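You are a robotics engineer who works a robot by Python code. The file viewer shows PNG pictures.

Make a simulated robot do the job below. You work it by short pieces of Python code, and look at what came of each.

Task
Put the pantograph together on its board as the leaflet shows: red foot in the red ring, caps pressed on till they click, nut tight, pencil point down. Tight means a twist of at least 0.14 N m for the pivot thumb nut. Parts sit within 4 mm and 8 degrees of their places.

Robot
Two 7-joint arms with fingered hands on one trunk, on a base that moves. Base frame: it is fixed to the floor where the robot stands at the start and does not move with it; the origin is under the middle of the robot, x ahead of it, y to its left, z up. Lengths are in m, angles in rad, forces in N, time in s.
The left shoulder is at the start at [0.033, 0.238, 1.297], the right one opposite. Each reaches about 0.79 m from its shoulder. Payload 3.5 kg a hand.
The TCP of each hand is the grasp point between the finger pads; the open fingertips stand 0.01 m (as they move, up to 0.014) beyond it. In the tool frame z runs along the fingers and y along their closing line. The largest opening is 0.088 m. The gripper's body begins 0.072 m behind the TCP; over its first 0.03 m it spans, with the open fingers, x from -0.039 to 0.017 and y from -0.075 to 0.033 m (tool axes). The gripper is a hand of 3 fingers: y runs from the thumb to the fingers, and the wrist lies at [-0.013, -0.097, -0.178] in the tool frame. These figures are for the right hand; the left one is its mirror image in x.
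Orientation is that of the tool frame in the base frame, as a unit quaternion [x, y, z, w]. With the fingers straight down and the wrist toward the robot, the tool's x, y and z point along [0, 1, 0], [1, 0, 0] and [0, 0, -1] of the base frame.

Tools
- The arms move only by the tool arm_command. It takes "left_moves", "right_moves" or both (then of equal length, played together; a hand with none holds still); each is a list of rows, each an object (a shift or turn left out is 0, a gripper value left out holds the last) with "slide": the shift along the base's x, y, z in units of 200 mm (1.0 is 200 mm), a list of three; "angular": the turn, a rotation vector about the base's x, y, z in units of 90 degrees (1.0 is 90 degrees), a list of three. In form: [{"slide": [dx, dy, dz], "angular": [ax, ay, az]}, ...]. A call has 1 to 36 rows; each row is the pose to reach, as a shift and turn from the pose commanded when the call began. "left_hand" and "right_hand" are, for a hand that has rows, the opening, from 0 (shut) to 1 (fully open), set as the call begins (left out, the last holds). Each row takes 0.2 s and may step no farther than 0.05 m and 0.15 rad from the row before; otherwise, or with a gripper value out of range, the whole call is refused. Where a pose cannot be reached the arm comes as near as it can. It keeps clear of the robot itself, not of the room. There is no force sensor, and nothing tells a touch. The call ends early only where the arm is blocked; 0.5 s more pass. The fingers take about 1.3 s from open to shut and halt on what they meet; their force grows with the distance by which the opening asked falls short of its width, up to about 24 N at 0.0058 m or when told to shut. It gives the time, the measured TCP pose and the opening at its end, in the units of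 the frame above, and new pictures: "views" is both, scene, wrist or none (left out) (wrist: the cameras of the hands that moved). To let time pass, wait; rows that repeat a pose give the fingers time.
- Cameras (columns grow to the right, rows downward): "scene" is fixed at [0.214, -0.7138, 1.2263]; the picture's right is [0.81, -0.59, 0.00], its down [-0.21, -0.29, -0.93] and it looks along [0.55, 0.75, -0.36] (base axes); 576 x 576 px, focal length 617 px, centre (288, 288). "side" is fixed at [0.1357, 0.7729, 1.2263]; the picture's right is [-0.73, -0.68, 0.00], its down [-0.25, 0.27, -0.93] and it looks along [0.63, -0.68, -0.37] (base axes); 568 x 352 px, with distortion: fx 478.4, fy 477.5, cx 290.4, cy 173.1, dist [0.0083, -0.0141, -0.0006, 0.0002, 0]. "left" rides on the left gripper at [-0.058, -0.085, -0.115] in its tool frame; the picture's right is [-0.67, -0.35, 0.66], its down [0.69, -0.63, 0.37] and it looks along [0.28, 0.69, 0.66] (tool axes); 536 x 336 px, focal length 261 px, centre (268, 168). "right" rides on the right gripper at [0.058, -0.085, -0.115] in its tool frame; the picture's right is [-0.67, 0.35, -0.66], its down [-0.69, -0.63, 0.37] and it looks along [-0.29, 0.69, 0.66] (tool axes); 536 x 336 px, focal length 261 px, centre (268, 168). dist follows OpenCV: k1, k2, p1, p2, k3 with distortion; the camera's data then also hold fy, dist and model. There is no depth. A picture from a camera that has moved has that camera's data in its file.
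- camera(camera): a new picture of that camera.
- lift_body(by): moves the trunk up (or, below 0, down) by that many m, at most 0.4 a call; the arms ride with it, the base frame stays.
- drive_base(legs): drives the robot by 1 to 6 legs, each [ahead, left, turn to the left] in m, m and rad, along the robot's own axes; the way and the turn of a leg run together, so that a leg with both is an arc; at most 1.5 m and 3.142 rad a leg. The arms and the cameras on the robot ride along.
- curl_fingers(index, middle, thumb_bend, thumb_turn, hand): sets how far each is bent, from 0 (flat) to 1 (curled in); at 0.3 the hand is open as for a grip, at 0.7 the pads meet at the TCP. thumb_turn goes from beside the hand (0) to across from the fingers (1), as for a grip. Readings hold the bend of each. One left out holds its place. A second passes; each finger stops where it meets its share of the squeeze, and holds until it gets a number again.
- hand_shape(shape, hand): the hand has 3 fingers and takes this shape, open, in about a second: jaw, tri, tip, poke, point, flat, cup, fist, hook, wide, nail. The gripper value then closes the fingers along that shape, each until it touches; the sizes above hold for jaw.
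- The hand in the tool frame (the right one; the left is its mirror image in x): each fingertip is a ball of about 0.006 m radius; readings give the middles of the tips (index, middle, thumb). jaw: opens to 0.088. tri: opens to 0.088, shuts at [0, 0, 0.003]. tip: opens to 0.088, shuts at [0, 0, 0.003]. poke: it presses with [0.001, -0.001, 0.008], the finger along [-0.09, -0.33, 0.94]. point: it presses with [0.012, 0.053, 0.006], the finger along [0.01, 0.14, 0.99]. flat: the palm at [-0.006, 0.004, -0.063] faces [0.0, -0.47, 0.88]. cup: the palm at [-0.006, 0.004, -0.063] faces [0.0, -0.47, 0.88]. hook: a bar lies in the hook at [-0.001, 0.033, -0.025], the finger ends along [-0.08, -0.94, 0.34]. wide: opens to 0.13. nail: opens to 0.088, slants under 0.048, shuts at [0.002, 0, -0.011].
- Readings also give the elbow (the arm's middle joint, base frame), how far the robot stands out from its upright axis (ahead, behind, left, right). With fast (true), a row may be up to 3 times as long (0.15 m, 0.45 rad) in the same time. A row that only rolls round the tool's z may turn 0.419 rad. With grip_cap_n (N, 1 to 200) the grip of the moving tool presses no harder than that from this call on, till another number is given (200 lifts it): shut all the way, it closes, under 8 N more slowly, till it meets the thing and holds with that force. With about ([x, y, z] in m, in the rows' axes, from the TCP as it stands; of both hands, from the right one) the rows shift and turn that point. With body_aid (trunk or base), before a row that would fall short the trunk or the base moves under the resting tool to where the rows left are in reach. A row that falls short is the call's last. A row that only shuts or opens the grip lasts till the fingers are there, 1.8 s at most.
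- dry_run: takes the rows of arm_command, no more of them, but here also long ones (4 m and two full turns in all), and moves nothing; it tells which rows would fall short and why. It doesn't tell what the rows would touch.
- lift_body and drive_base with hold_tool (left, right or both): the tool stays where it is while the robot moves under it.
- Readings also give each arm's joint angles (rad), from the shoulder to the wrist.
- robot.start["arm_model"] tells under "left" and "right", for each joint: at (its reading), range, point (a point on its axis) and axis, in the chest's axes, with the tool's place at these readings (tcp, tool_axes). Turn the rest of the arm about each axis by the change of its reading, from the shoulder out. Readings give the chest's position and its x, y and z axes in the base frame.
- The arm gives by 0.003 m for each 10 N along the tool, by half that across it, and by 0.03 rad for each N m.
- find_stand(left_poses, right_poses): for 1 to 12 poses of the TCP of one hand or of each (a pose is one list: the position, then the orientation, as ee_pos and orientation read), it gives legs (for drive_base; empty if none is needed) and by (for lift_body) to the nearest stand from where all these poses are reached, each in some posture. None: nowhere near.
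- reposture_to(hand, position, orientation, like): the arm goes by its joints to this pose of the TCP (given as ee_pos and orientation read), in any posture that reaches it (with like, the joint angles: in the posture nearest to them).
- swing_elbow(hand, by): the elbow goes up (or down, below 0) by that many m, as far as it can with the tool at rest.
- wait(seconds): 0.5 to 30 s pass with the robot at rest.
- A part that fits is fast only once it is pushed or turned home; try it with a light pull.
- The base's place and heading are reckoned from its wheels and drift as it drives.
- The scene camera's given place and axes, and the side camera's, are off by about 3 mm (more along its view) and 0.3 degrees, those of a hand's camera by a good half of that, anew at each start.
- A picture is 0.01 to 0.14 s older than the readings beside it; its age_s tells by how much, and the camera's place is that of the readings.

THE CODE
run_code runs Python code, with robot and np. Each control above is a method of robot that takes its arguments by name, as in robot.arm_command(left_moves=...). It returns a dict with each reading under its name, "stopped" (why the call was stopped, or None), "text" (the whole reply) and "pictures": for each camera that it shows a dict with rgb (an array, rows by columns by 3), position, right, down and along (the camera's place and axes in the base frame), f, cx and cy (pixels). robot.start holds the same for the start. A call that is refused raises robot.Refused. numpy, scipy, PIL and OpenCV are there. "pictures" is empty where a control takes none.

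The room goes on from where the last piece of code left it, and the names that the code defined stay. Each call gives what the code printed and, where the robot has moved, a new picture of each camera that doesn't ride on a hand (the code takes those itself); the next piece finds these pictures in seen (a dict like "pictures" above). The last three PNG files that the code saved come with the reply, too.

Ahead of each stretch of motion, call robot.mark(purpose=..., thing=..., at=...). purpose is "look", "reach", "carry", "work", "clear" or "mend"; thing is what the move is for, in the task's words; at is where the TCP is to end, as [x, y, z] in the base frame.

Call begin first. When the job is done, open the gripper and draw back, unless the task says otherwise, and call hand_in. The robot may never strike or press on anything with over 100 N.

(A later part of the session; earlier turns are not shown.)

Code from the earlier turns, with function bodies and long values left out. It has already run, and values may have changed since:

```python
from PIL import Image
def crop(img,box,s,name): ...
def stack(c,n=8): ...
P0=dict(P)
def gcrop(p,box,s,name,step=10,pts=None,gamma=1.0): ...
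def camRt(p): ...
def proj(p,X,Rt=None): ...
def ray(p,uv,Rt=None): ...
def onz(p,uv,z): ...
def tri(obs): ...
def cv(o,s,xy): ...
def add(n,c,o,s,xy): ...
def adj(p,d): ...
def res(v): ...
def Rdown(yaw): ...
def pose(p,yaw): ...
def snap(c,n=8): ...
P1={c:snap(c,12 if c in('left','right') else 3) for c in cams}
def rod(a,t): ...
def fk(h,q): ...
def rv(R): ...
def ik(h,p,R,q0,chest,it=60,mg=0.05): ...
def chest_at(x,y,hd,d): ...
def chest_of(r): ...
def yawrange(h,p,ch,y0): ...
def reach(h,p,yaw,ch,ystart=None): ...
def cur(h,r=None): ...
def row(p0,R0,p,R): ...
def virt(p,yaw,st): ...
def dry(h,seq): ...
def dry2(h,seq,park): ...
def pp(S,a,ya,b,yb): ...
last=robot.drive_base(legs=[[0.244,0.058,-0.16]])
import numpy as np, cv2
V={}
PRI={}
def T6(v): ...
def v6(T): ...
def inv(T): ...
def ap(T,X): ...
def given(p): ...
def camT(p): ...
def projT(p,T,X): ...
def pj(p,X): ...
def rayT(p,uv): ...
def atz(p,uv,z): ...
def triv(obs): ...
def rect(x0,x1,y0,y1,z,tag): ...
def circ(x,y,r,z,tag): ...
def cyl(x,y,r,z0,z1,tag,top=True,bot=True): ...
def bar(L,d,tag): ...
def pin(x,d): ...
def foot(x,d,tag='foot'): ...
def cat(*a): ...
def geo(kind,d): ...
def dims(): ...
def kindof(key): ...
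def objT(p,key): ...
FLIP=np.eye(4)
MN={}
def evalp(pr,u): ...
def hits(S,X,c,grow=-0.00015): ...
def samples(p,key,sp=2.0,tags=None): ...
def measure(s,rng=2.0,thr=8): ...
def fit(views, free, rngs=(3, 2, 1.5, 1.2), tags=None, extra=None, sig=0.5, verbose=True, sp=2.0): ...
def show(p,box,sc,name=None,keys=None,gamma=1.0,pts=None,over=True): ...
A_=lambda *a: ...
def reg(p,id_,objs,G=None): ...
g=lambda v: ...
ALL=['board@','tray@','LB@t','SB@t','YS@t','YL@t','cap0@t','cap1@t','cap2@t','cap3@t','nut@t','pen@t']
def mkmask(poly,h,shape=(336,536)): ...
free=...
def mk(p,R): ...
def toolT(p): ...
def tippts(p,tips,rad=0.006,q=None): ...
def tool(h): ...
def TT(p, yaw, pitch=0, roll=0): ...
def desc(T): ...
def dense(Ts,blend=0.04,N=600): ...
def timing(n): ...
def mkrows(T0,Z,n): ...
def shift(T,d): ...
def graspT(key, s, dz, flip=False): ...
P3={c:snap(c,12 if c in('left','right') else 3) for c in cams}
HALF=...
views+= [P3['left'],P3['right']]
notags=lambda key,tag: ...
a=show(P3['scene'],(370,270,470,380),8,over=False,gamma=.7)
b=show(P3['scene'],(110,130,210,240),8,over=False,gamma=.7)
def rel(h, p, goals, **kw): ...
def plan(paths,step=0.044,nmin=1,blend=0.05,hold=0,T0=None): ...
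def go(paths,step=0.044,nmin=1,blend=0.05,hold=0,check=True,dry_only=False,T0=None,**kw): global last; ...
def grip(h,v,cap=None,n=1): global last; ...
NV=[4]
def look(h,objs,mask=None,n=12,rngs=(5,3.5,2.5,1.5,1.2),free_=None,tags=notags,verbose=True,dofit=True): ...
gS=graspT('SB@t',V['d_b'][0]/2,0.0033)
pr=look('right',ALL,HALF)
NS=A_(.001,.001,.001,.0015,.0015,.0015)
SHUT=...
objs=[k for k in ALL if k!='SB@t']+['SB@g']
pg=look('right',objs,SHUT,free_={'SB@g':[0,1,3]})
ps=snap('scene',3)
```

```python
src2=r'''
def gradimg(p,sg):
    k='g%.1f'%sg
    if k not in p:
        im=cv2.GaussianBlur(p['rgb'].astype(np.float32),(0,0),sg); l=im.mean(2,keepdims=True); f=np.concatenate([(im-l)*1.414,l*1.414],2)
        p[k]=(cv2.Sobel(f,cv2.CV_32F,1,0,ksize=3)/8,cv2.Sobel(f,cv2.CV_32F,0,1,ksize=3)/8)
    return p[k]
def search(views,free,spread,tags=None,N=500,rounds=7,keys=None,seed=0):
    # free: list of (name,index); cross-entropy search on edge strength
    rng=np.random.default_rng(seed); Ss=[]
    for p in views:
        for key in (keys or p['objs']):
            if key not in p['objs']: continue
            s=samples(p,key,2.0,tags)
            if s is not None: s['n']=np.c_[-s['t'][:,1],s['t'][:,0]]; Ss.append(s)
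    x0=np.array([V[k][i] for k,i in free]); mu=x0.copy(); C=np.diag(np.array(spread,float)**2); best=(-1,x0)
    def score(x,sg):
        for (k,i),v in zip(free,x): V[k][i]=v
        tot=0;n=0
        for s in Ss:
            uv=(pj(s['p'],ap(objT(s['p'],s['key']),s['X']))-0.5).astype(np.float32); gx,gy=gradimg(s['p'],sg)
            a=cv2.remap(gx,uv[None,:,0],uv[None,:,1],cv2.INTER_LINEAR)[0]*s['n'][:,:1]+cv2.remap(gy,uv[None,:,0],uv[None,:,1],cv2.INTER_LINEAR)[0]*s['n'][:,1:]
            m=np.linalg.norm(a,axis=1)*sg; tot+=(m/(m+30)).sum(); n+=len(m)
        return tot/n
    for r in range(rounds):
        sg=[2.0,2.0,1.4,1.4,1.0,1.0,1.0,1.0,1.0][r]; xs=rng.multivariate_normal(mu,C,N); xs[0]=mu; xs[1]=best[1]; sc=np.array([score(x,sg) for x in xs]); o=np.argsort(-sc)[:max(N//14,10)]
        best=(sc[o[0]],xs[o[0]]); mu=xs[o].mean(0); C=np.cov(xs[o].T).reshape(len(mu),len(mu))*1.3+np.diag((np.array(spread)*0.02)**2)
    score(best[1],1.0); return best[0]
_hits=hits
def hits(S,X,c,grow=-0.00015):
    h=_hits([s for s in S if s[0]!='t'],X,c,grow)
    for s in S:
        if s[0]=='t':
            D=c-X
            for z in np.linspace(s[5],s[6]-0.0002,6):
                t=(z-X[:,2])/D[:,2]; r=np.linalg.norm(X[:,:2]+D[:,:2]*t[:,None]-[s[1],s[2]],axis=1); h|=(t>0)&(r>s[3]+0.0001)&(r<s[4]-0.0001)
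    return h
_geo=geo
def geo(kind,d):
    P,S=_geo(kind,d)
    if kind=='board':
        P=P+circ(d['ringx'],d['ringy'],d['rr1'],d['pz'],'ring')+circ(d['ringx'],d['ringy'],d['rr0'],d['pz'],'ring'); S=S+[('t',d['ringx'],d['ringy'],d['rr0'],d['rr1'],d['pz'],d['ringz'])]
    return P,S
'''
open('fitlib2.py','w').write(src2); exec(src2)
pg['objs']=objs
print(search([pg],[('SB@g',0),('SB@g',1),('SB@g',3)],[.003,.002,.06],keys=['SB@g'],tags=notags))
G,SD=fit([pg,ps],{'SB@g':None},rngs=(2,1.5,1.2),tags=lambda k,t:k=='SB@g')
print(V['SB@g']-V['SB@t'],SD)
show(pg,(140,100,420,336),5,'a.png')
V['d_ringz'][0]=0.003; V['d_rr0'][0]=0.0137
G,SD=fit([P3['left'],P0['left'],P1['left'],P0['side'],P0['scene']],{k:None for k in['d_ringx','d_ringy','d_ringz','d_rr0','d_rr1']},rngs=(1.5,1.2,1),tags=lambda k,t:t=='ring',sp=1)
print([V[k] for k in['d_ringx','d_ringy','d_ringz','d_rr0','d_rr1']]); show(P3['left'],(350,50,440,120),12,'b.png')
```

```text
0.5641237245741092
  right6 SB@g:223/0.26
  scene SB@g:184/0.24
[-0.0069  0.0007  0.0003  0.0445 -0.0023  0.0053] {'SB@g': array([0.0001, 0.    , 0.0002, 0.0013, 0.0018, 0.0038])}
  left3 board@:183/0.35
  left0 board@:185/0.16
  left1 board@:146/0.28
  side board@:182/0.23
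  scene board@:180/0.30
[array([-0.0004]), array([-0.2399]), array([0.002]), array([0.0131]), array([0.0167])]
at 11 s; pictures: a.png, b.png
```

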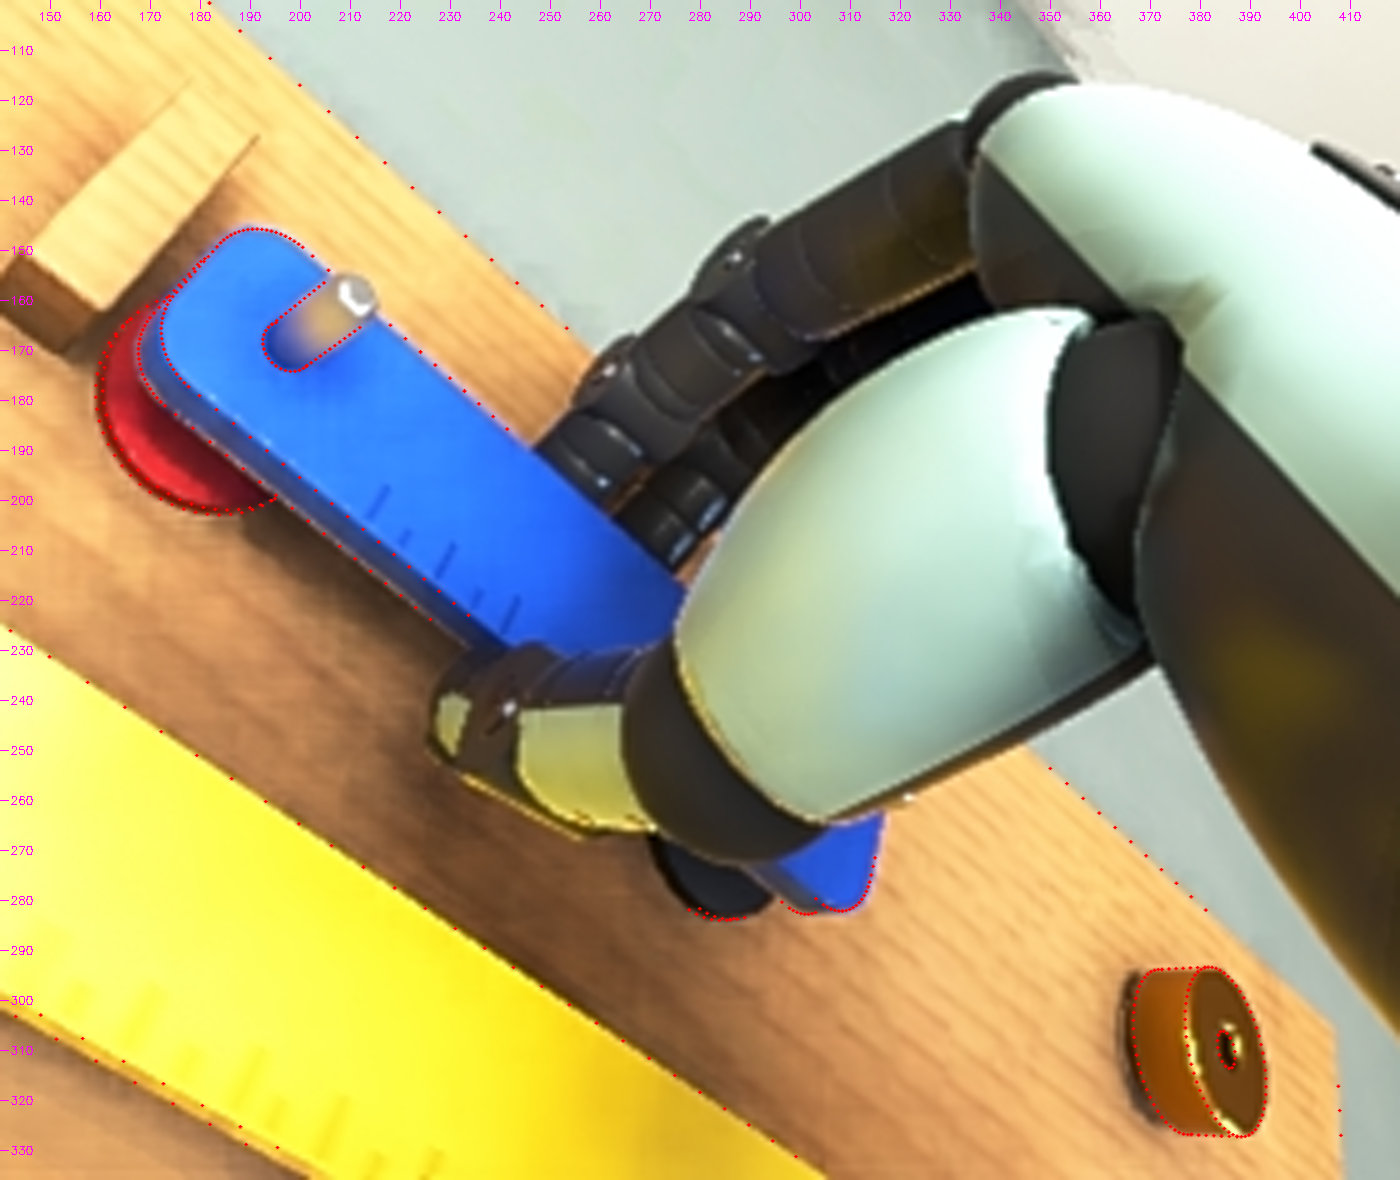

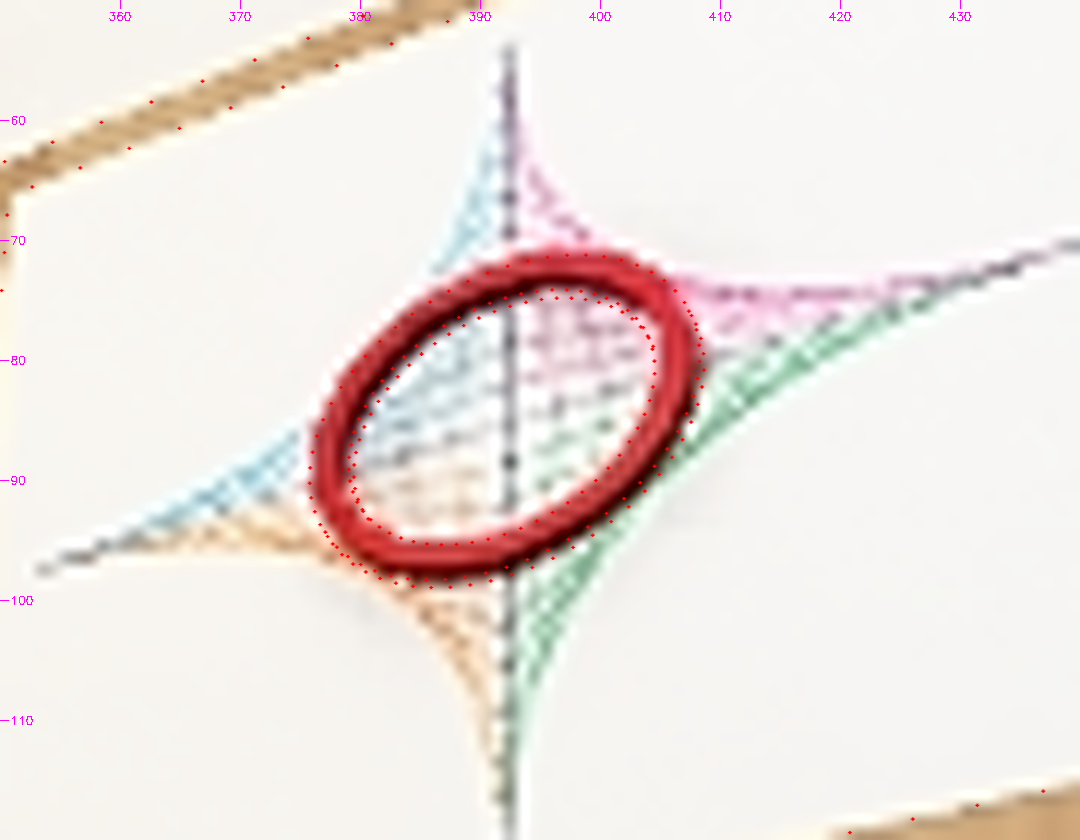

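```python
def tohand(key,p,new):
    V[new]=v6(inv(camT(p)@inv(MN[p['cam']])@FLIP)@T6(V[key])); return V[new]
def toolfor(key,Tobj,h):
    # tool pose (true frame) that puts held object `key` at Tobj
    return Tobj@inv(T6(V[key]))@inv(FLIP)@MN[h]@inv(T6(V['m_'+h]))@inv(MN[h])
print(tohand('SB@g',pg,'SB@R'))
B_=T6(V['board@']); a_=V['d_a'][0]; b_=V['d_b'][0]
Tring=ap(B_,[V['d_ringx'][0],V['d_ringy'][0],0]); Opt=B_[:3,3]
OT=Tring-Opt; th=np.arctan2(OT[1],OT[0])+np.arccos(np.linalg.norm(OT)/2/a_); print(Tring,np.degrees(th))
SBgoal=T6([Tring[0],Tring[1],Opt[2]+0.0203,th,0,0]); tS=toolfor('SB@R',SBgoal,'right'); print(desc(tS))
T0=toolT(pg)
robot.mark(purpose='carry',thing='short blue bar',at=[float(v) for v in tS[:3,3]])
w2=shift(tS,[0.005,-0.02,0.055])
go({'right':[shift(T0,[0,0,0.06]),w2,shift(tS,[0,0,0.012])]},T0={'right':T0},blend=0.06,step=0.04)
objs=[k for k in ALL if k!='SB@t']+['SB@R']
p1=look('right',objs,SHUT,dofit=False)
pl=look('left',objs,HALF,dofit=False); pl['with']={'right':p1}
show(p1,(0,0,536,336),2.5,'a.png'); show(pl,(268,0,536,168),5,'b.png')
```

```text
[-0.0034  0.0432  0.0002 -1.5293 -0.0024  0.0074]
[0.6658 0.1971 0.7921] -49.12440366090588
p=[0.6971 0.1668 0.8135] yaw=38.55 tilt(about x 0.26, about y 0.09)
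right p=[0.6981 0.169  0.8268] yaw=38.01 tilt(about x 0.30, about y 0.20) | err mm [0.99 2.15 1.29] mrad [ 1.   1.7 -9.4] | ee-cam [0.4 1.5 0.6] w 0.0048 elbow [0.5289, -0.1683, 0.9653] tips [[0.0045, 0.0048, 0.0034], [-0.0101, 0.0078, 0.0026], [0.0008, -0.0072, 0.002]]
t 14.0 chest [0.2695, 0.0349, 1.1364] base [0.2533, 0.0376, -0.162]
at 14 s; pictures: scene, side, a.png, b.png
```

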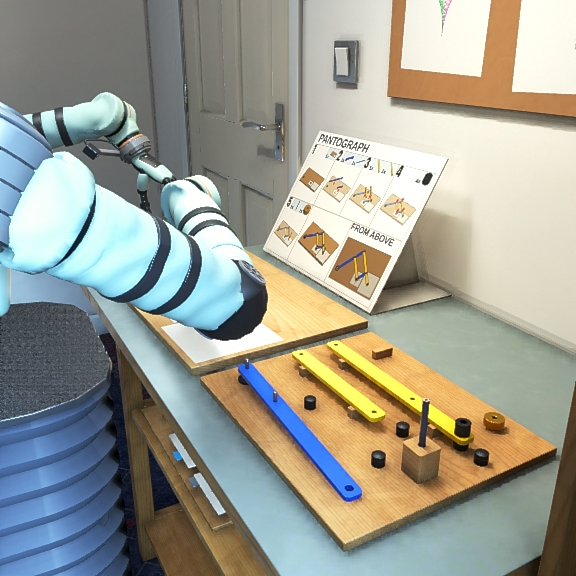

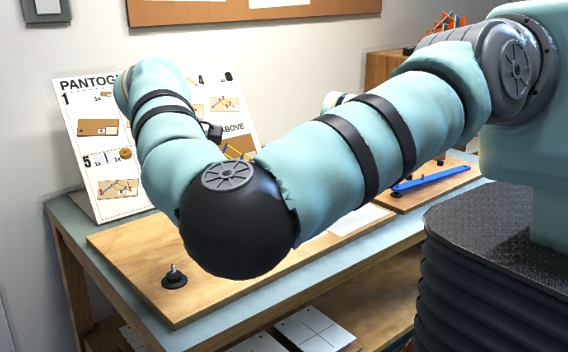

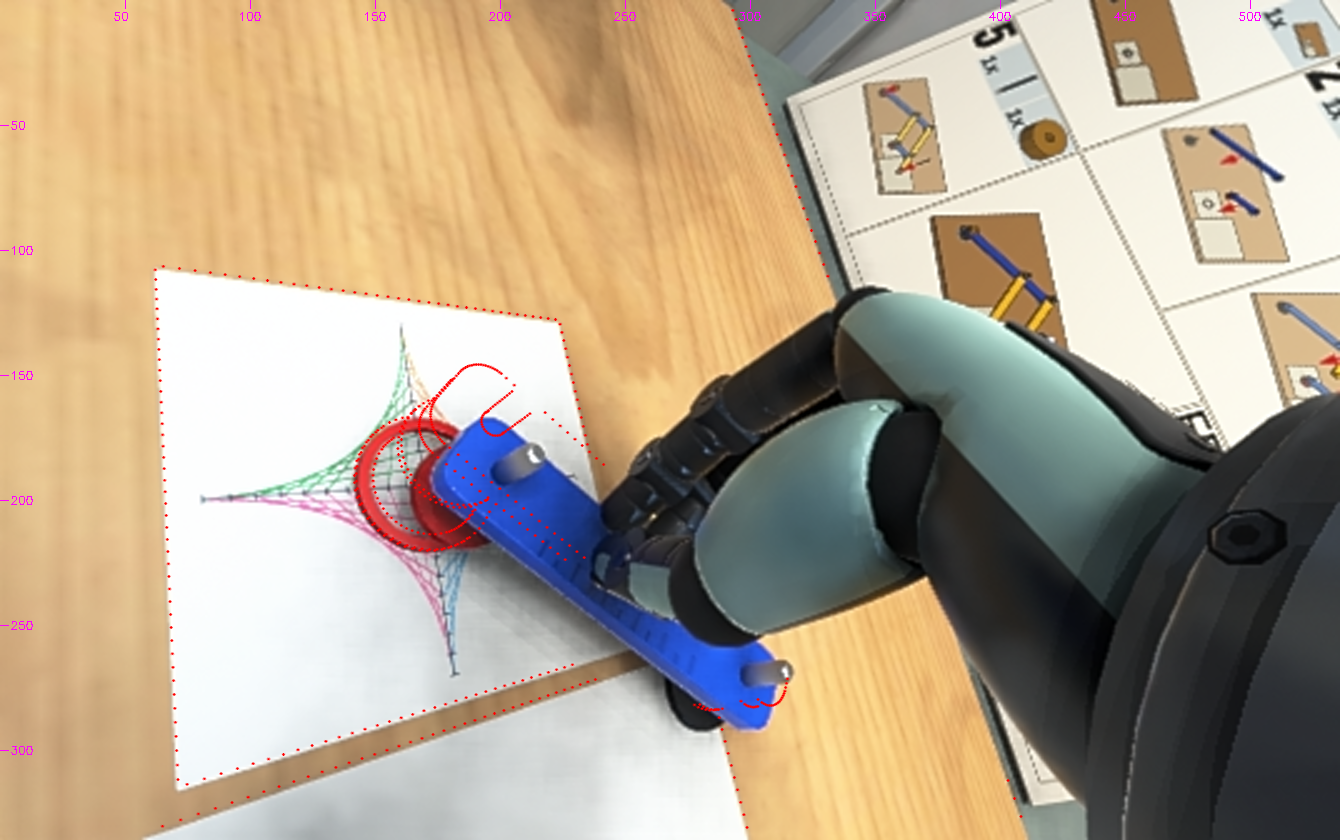

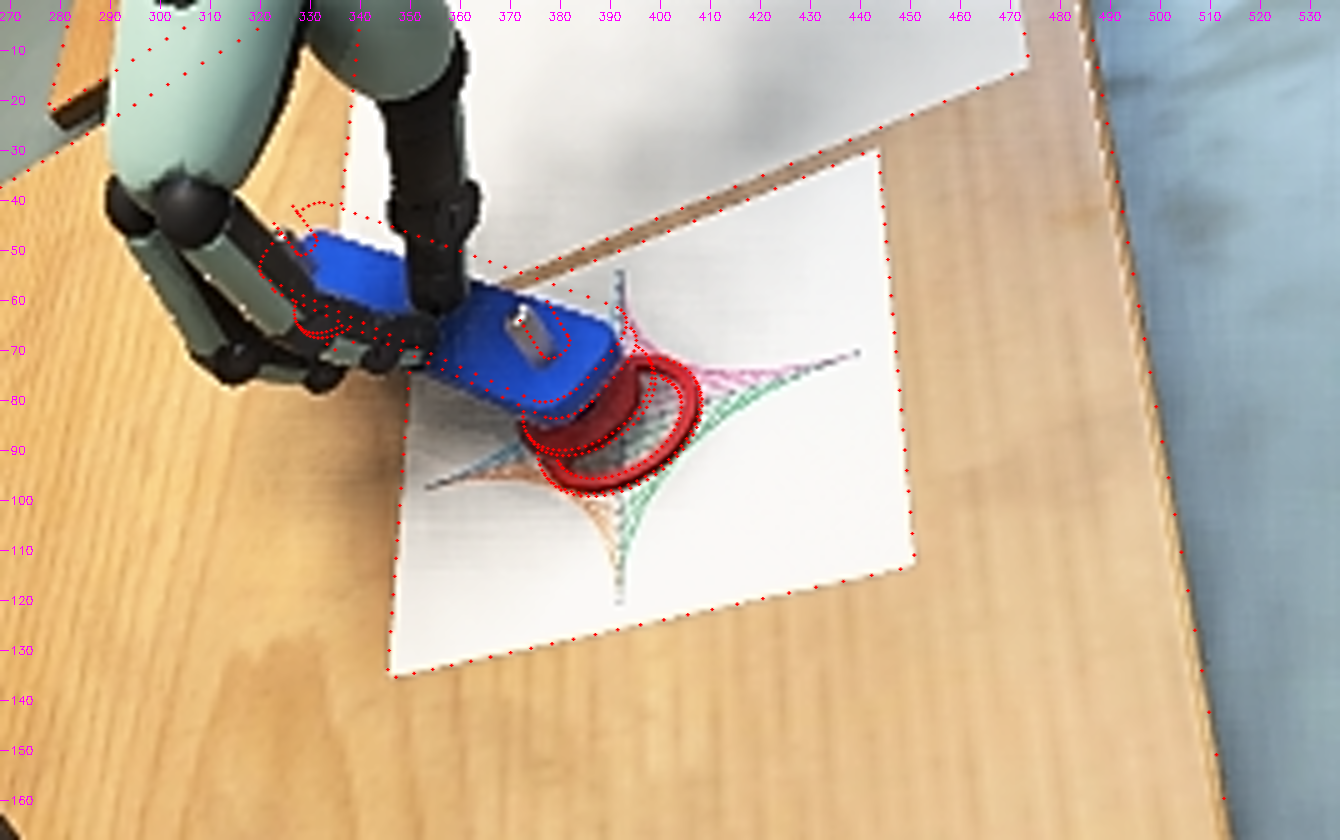

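```python
print(last['text'])
p1['objs']=['board@','tray@']; pl['objs']=['board@','tray@']
p1['mask'][160:300,170:320]=True; pl['mask'][0:92,285:396]=True
fit([p1,pl],{'n_'+p1['id']:None,'n_'+pl['id']:None},rngs=(4,3,2,1.5,1.2),tags=notags)
print(V['n_'+p1['id']],V['n_'+pl['id']],V['n_left3'],desc(toolT(p1)))
ptop=triv([(p1,(213,183)),(pl,(371.8,63))]); pbase=triv([(p1,(202.5,188.5)),(pl,(376,71))]); print(ptop,pbase)
CLOSED=[(536,150),(478,178),(400,122),(350,110),(330,116),(284,146),(256,172),(238,200),(234,232),(250,246),(290,262),(310,256),(366,238),(385,290),(425,336),(536,336)]
p1['mask']=mkmask(CLOSED,'right'); pl['mask']=mkmask(HALF,'left'); 
m=np.zeros((336,536),np.uint8); cv2.fillPoly(m,[np.array([(286,0),(365,0),(365,62),(354,78),(310,82),(286,45)],np.int32)],1); pl['mask']|=m.astype(bool)
V['SB@b']=np.r_[pbase,th,0,0]
for p in(p1,pl): p['objs']=['board@','tray@','SB@b']
print(search([p1,pl],[('SB@b',i) for i in range(6)],[.002,.002,.002,.06,.06,.2],keys=['SB@b'],tags=notags,N=900,rounds=9))
G,SD=fit([p1,pl],{'SB@b':None},rngs=(2,1.5,1.2),tags=lambda k,t:k=='SB@b')
print(V['SB@b'],np.degrees(V['SB@b'][3:]),v6(SBgoal))
show(p1,(130,140,340,310),6,'a.png',keys=['SB@b']); show(pl,(290,20,430,120),9,'b.png',keys=['SB@b']);show(p1,(130,140,340,310),6,'c.png',over=False,gamma=.7)
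```

```text
time: 14.0
left_ee_pos: [0.7007, 0.3707, 0.9208]
left_orientation: [0.954, 0.301, 0.001, 0.001]
left_grip_width: 0.0402
left_shape: jaw
left_bend: [0.52, 0.52, 0.5, 1.0]
left_fingertips: [[-0.0046, 0.0252, 0.0032], [0.0102, 0.0258, 0.0029], [-0.0001, -0.0265, 0.0021]]
left_joint angles: [-0.122, 1.29, 0.36, 2.0, 2.08, -1.398, -0.148]
left_elbow: [0.3874, 0.556, 1.0573]
right_ee_pos: [0.6985, 0.1705, 0.8274]
right_orientation: [0.438, 0.899, -0.001, -0.002]
right_grip_width: 0.0048
right_shape: jaw
right_bend: [0.71, 0.68, 0.68, 1.0]
right_fingertips: [[0.0045, 0.0048, 0.0034], [-0.0101, 0.0078, 0.0026], [0.0008, -0.0072, 0.002]]
right_joint angles: [1.122, -0.021, -1.056, 1.442, 0.908, -1.501, 1.087]
right_elbow: [0.5289, -0.1683, 0.9653]
right joints allow a turn about the tool's z of: [0.698, -1.396]
trunk travel left (down, up): [-0.214, 0.24]
robot x, y, heading: [0.2533, 0.0376, -0.162]
stands out: [0.46, 0.265, 0.602, 0.309]
chest position: [0.2695, 0.0349, 1.1364]
chest axes: [[0.9753, -0.1583, -0.1542], [0.1599, 0.9871, -0.0018], [0.1525, -0.0229, 0.988]]
  right7 board@:212/0.17
  left8 board@:315/0.19 tray@:6/0.07
[ 0.0001 -0.0008  0.0002 -0.0005  0.0001  0.0004] [-0.0002  0.     -0.0003 -0.0005  0.0002 -0.0011] [-0.0002  0.     -0.0004 -0.0005  0.0002 -0.0007] p=[0.6984 0.1698 0.827 ] yaw=38.05 tilt(about x 0.29, about y 0.18)
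[0.6725 0.191  0.8291] [0.6729 0.1918 0.8171]
0.5196294417019653
  right7 SB@b:304/0.23
  left8 SB@b:114/0.22
[ 0.6724  0.1918  0.8155 -0.8501  0.0265 -0.0024] [-48.7056   1.5199  -0.1368] [ 0.6658  0.1971  0.8124 -0.8574  0.      0.    ]
at 14 s; pictures: a.png, b.png, c.png
```

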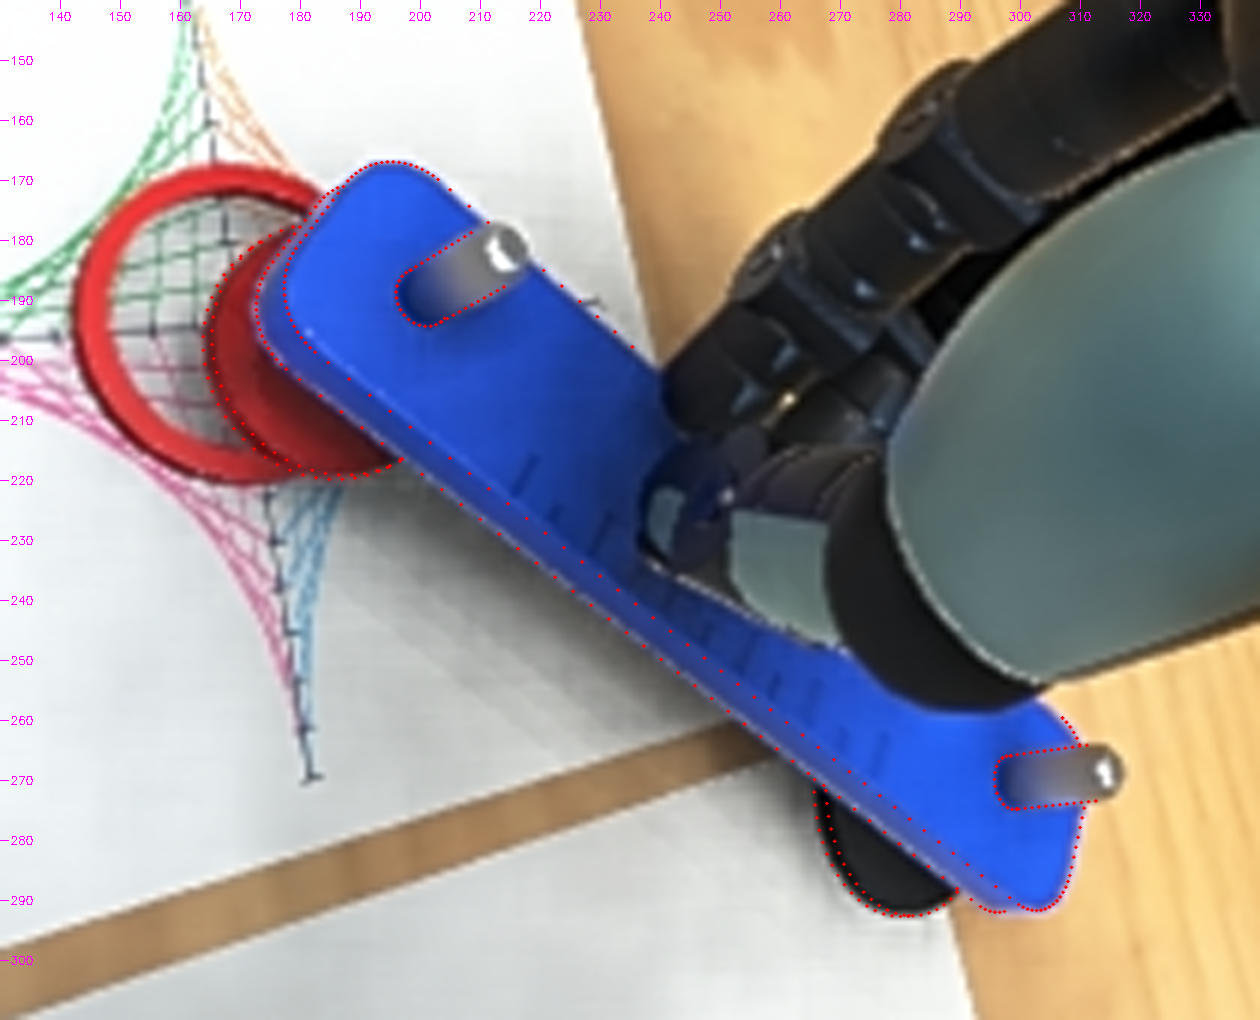

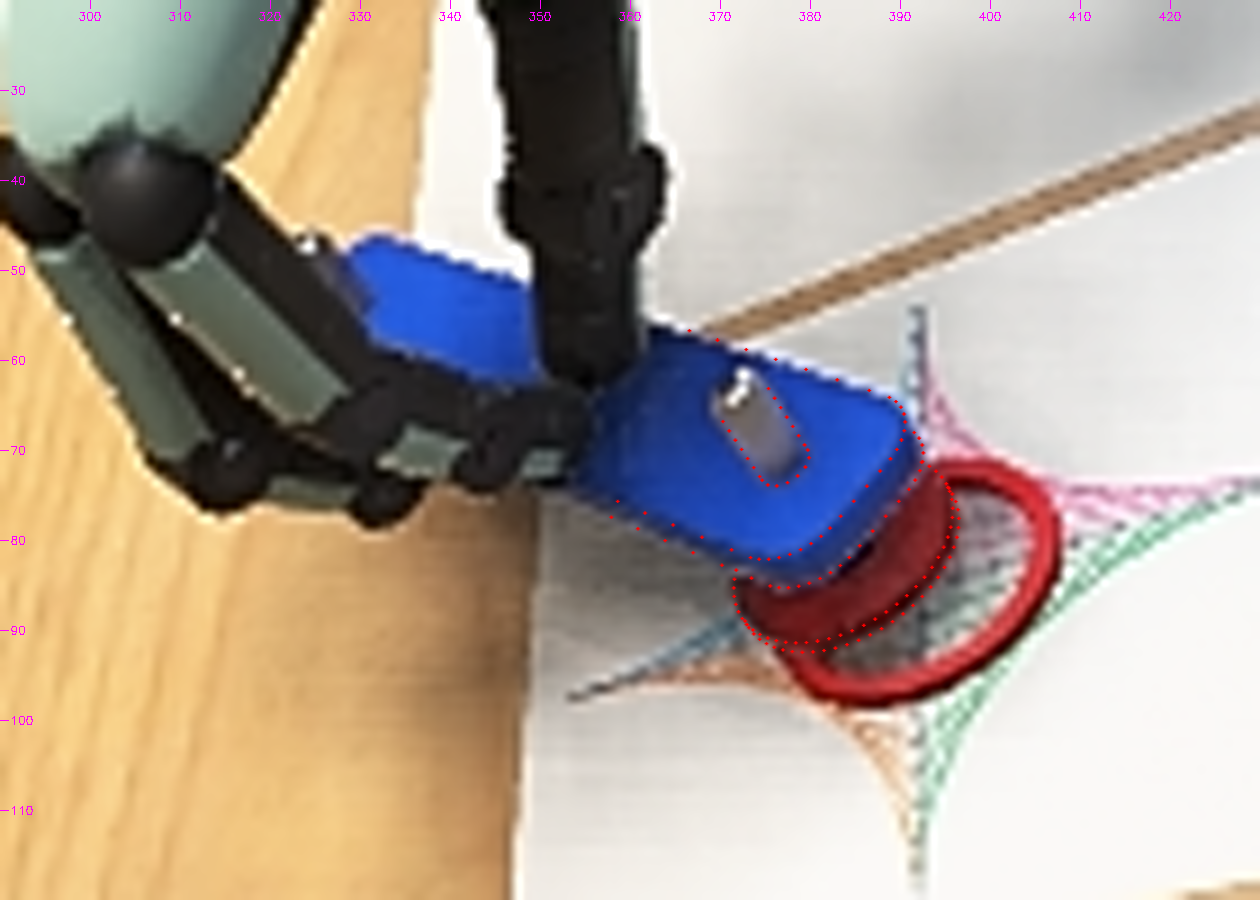

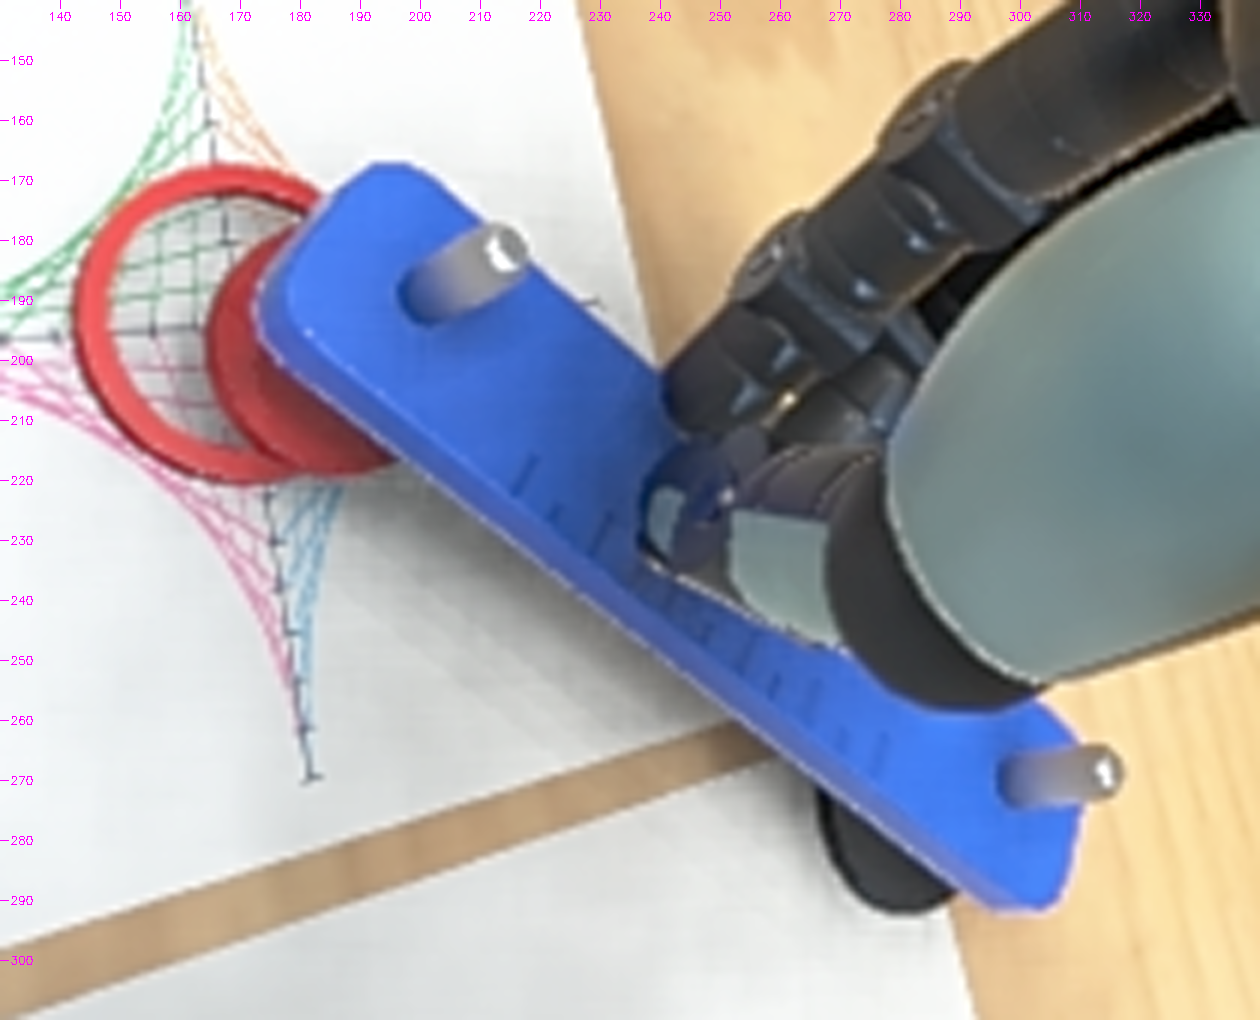

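```python
views+=[p1,pl]
g2=graspT('SB@b',b_/2,0.0008); g2=shift(g2,g2[:3,1]*0.0015); print(desc(g2))
robot.mark(purpose='mend',thing='short blue bar',at=[float(v) for v in g2[:3,3]])
T0=toolT(p1)
a=plan({'right':[g2]},step=0.007,T0={'right':T0}); a['right_moves']=[{'slide':[0,0,0]}]*3+a['right_moves']
last=robot.arm_command(**a,right_hand=0.42); print(last['stopped'],last['right_grip_width'],last['right_fingertips'])
p2=look('right',['board@','tray@','SB@b'],HALF); print((toolT(p2)[:3,3]-g2[:3,3]))
pl2=snap('left',10); reg(pl2,'left8',['board@','SB@b']) if False else None
pl2.update(id=pl['id'],objs=['board@','SB@b'])
show(p2,(130,120,340,310),6,'a.png',keys=['SB@b'],pts=tippts(p2,last['right_fingertips'])); show(pl2,(290,20,430,120),9,'b.png',keys=['SB@b'],pts=tippts(pl2,last['right_fingertips'],q=p2),gamma=.7)
```

```text
p=[0.702  0.1604 0.8123] yaw=41.30 tilt(about x 0.14, about y 1.52)
None 0.0389 [[0.0056, 0.0241, 0.0027], [-0.0099, 0.0237, 0.0028], [0.0002, -0.0252, 0.002]]
  right9 board@:260/0.22 SB@b:47/0.62
right9 n [-0.001   0.0001  0.0001  0.0002  0.0008 -0.001 ] sd [0.0001 0.0001 0.0001 0.0007 0.0007 0.0009] p=[0.7019 0.1596 0.8101] yaw=41.48 tilt(about x 0.14, about y 1.47)
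[-0.0001 -0.0008 -0.0022]
at 16 s; pictures: scene, side, a.png, b.png
```

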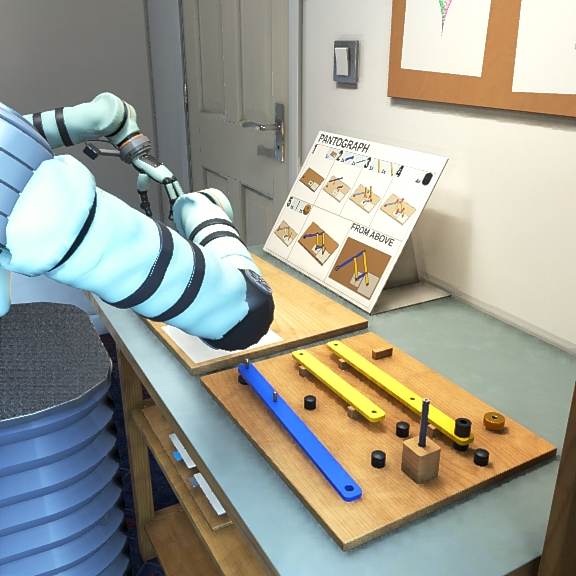

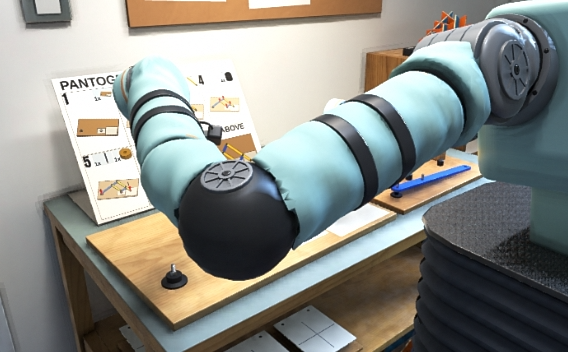

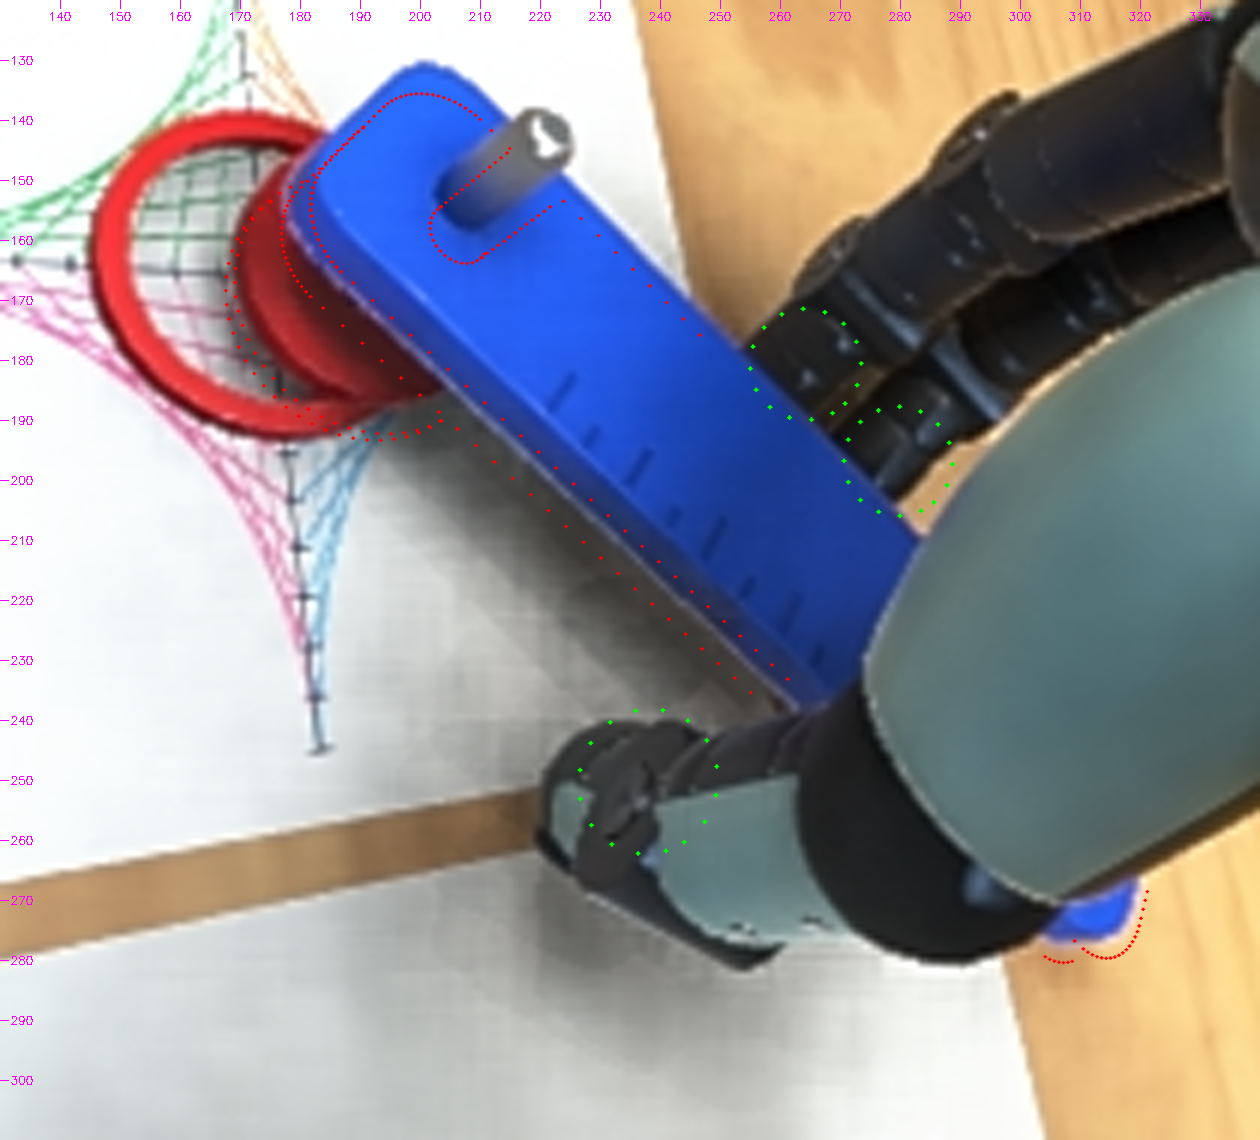

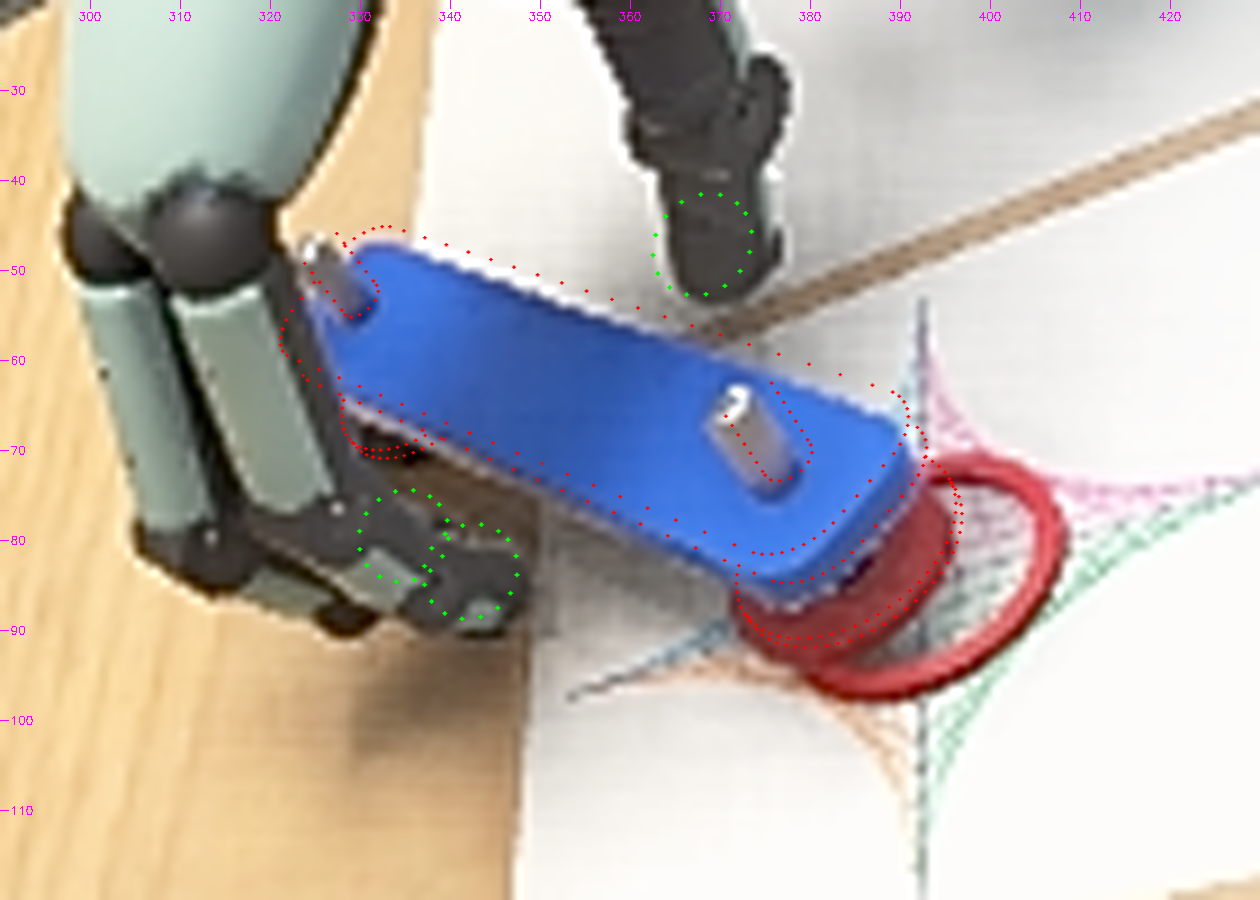

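```python
pl2=snap('left',10); NV[0]+=1; reg(pl2,'left%d'%NV[0],['board@','SB@c']); PRI['n_'+pl2['id']]=(np.zeros(6),NS); pl2['mask']=mkmask(HALF,'left')
pl2['mask'][0:54,350:382]=True; pl2['mask'][0:92,285:330]=True; pl2['mask'][70:92,330:349]=True
V['SB@c']=V['SB@b'].copy(); p2['objs']=['board@','tray@','SB@c']
print(search([p2,pl2],[('SB@c',i) for i in(0,1,3)],[.002,.002,.04],keys=['SB@c'],tags=notags))
G,SD=fit([p2,pl2],{'SB@c':None,'n_'+p2['id']:None,'n_'+pl2['id']:None},rngs=(2,1.5,1.2),tags=notags)
print(V['SB@c'],np.degrees(V['SB@c'][3:]),desc(toolT(p2)))
def graspT(key,s,dz=0.0015,flip=False,dy=0.0015,roll=-2.0):
    To=T6(V[key]); x,y,z=To[:3,0],To[:3,1],To[:3,2]; ty=-y if flip else y
    R=np.array([np.cross(ty,-z),ty,-z]).T
    return mk(ap(To,[s,0,-V['d_t'][0]/2+dz])+ty*dy,R@rod(np.array([1.,0,0]),np.radians(roll)))
g2=graspT('SB@c',b_/2); print(desc(g2))
go({'right':[g2]},T0={'right':toolT(p2)},step=0.007,nmin=2)
p3=look('right',['board@','tray@','SB@c'],HALF); print((toolT(p3)[:3,3]-g2[:3,3]))
```

```text
0.5287481743604835
  right9 board@:263/0.22 SB@c:213/0.25
  left10 board@:327/0.20 SB@c:140/0.19
[ 0.6735  0.1947  0.8157 -0.8657  0.0326 -0.0092] [-49.5994   1.8704  -0.5249] p=[0.7019 0.1596 0.81  ] yaw=41.50 tilt(about x 0.11, about y 1.49)
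p=[0.7026 0.1628 0.8129] yaw=40.35 tilt(about x -1.47, about y 1.87)
right p=[0.7027 0.1632 0.8134] yaw=40.49 tilt(about x -1.48, about y 1.89) | err mm [0.12 0.44 0.48] mrad [0.3 0.1 2.4] | ee-cam [-0.5  0.4  0.3] w 0.0389 elbow [0.5277, -0.1806, 0.9562] tips [[0.0056, 0.0241, 0.0027], [-0.0099, 0.0237, 0.0028], [0.0002, -0.0252, 0.002]]
t 17.1 chest [0.2707, 0.035, 1.137] base [0.2533, 0.0376, -0.162]
  right11 board@:272/0.20 SB@c:218/0.26
right11 n [ 0.0009  0.0001 -0.0005  0.0011 -0.0003  0.0004] sd [0.0001 0.0001 0.0001 0.0006 0.0006 0.0007] p=[0.703  0.1628 0.8142] yaw=40.47 tilt(about x -1.51, about y 1.95)
[0.0004 0.     0.0013]
at 17 s; pictures: scene, side
```

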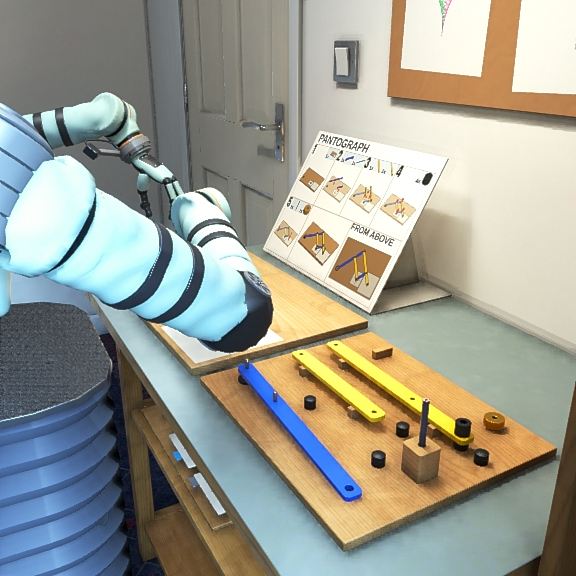

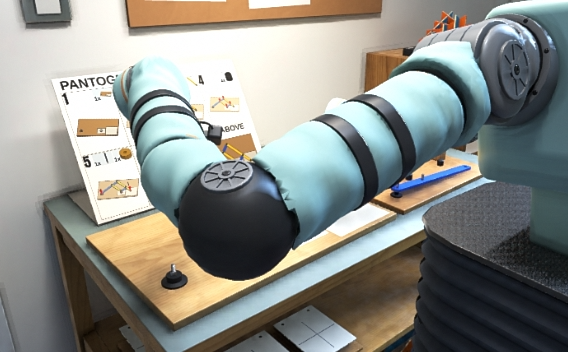

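```python
def grip(h,v,cap=None,n=1,d=(0,0,0)):
    global last
    kw={h+'_moves':[{'slide':[float(x)/0.2 for x in d]}]*n,h+'_hand':v}
    if cap: kw['grip_cap_n']=cap
    last=robot.arm_command(**kw); print('grip',h,last[h+'_grip_width'],last[h+'_fingertips'],last['stopped'],'t',last['time']); return last
grip('right',0.0,cap=7,n=4,d=(0,0,-0.0012))
V['SB@d']=V['SB@c'].copy()
p4=look('right',['board@','tray@','SB@d'],SHUT,dofit=False)
def leftview(objs,polys=()):
    p=look('left',objs,HALF,dofit=False)
    for po in polys: p['mask']|=mkmask(po,'right')
    V['n_'+p['id']]=V['n_'+pl2['id']].copy(); return p
RH=[[(286,0),(372,0),(372,58),(358,62),(345,40),(330,40),(340,66),(352,70),(352,92),(286,92)]]
pl4=leftview(['board@','SB@d'],RH)
print(search([p4,pl4],[('SB@d',i) for i in(0,1,3)],[.003,.003,.05],keys=['SB@d'],tags=notags))
G,SD=fit([p4,pl4],{'SB@d':None,'n_'+p4['id']:None,'n_'+pl4['id']:None},rngs=(3,2,1.5,1.2),tags=notags)
print(V['SB@d'],np.degrees(V['SB@d'][3:]),desc(toolT(p4)))
print('in hand',tohand('SB@d',p4,'SB@R'))
print('tips in bar frame',ap(inv(T6(V['SB@d']))@toolT(p4),last['right_fingertips']))
show(p4,(130,120,340,310),6,'a.png',keys=['SB@d'],pts=tippts(p4,last['right_fingertips'])); show(pl4,(290,20,430,120),9,'b.png',keys=['SB@d'],pts=tippts(pl4,last['right_fingertips'],q=p4),gamma=.7)
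```

```text
grip right 0.0171 [[0.005, 0.0104, 0.0033], [-0.009, 0.0123, 0.0026], [-0.0006, -0.0203, 0.0028]] None t 18.4
0.5328648290638858
  right12 board@:274/0.24 SB@d:235/0.28
  left13 board@:318/0.21 SB@d:118/0.26
[ 0.6711  0.1927  0.8158 -0.8528  0.0299  0.016 ] [-48.8635   1.7122   0.9158] p=[0.7035 0.1629 0.8136] yaw=40.49 tilt(about x -1.53, about y 1.93)
in hand [-0.0031  0.0439  0.0022 -1.5594 -0.0041 -0.0081]
tips in bar frame [[ 0.0389  0.0153 -0.0041]
 [ 0.0529  0.017  -0.0034]
 [ 0.0442 -0.0155 -0.004 ]]
at 18 s; pictures: scene, side, a.png, b.png
```

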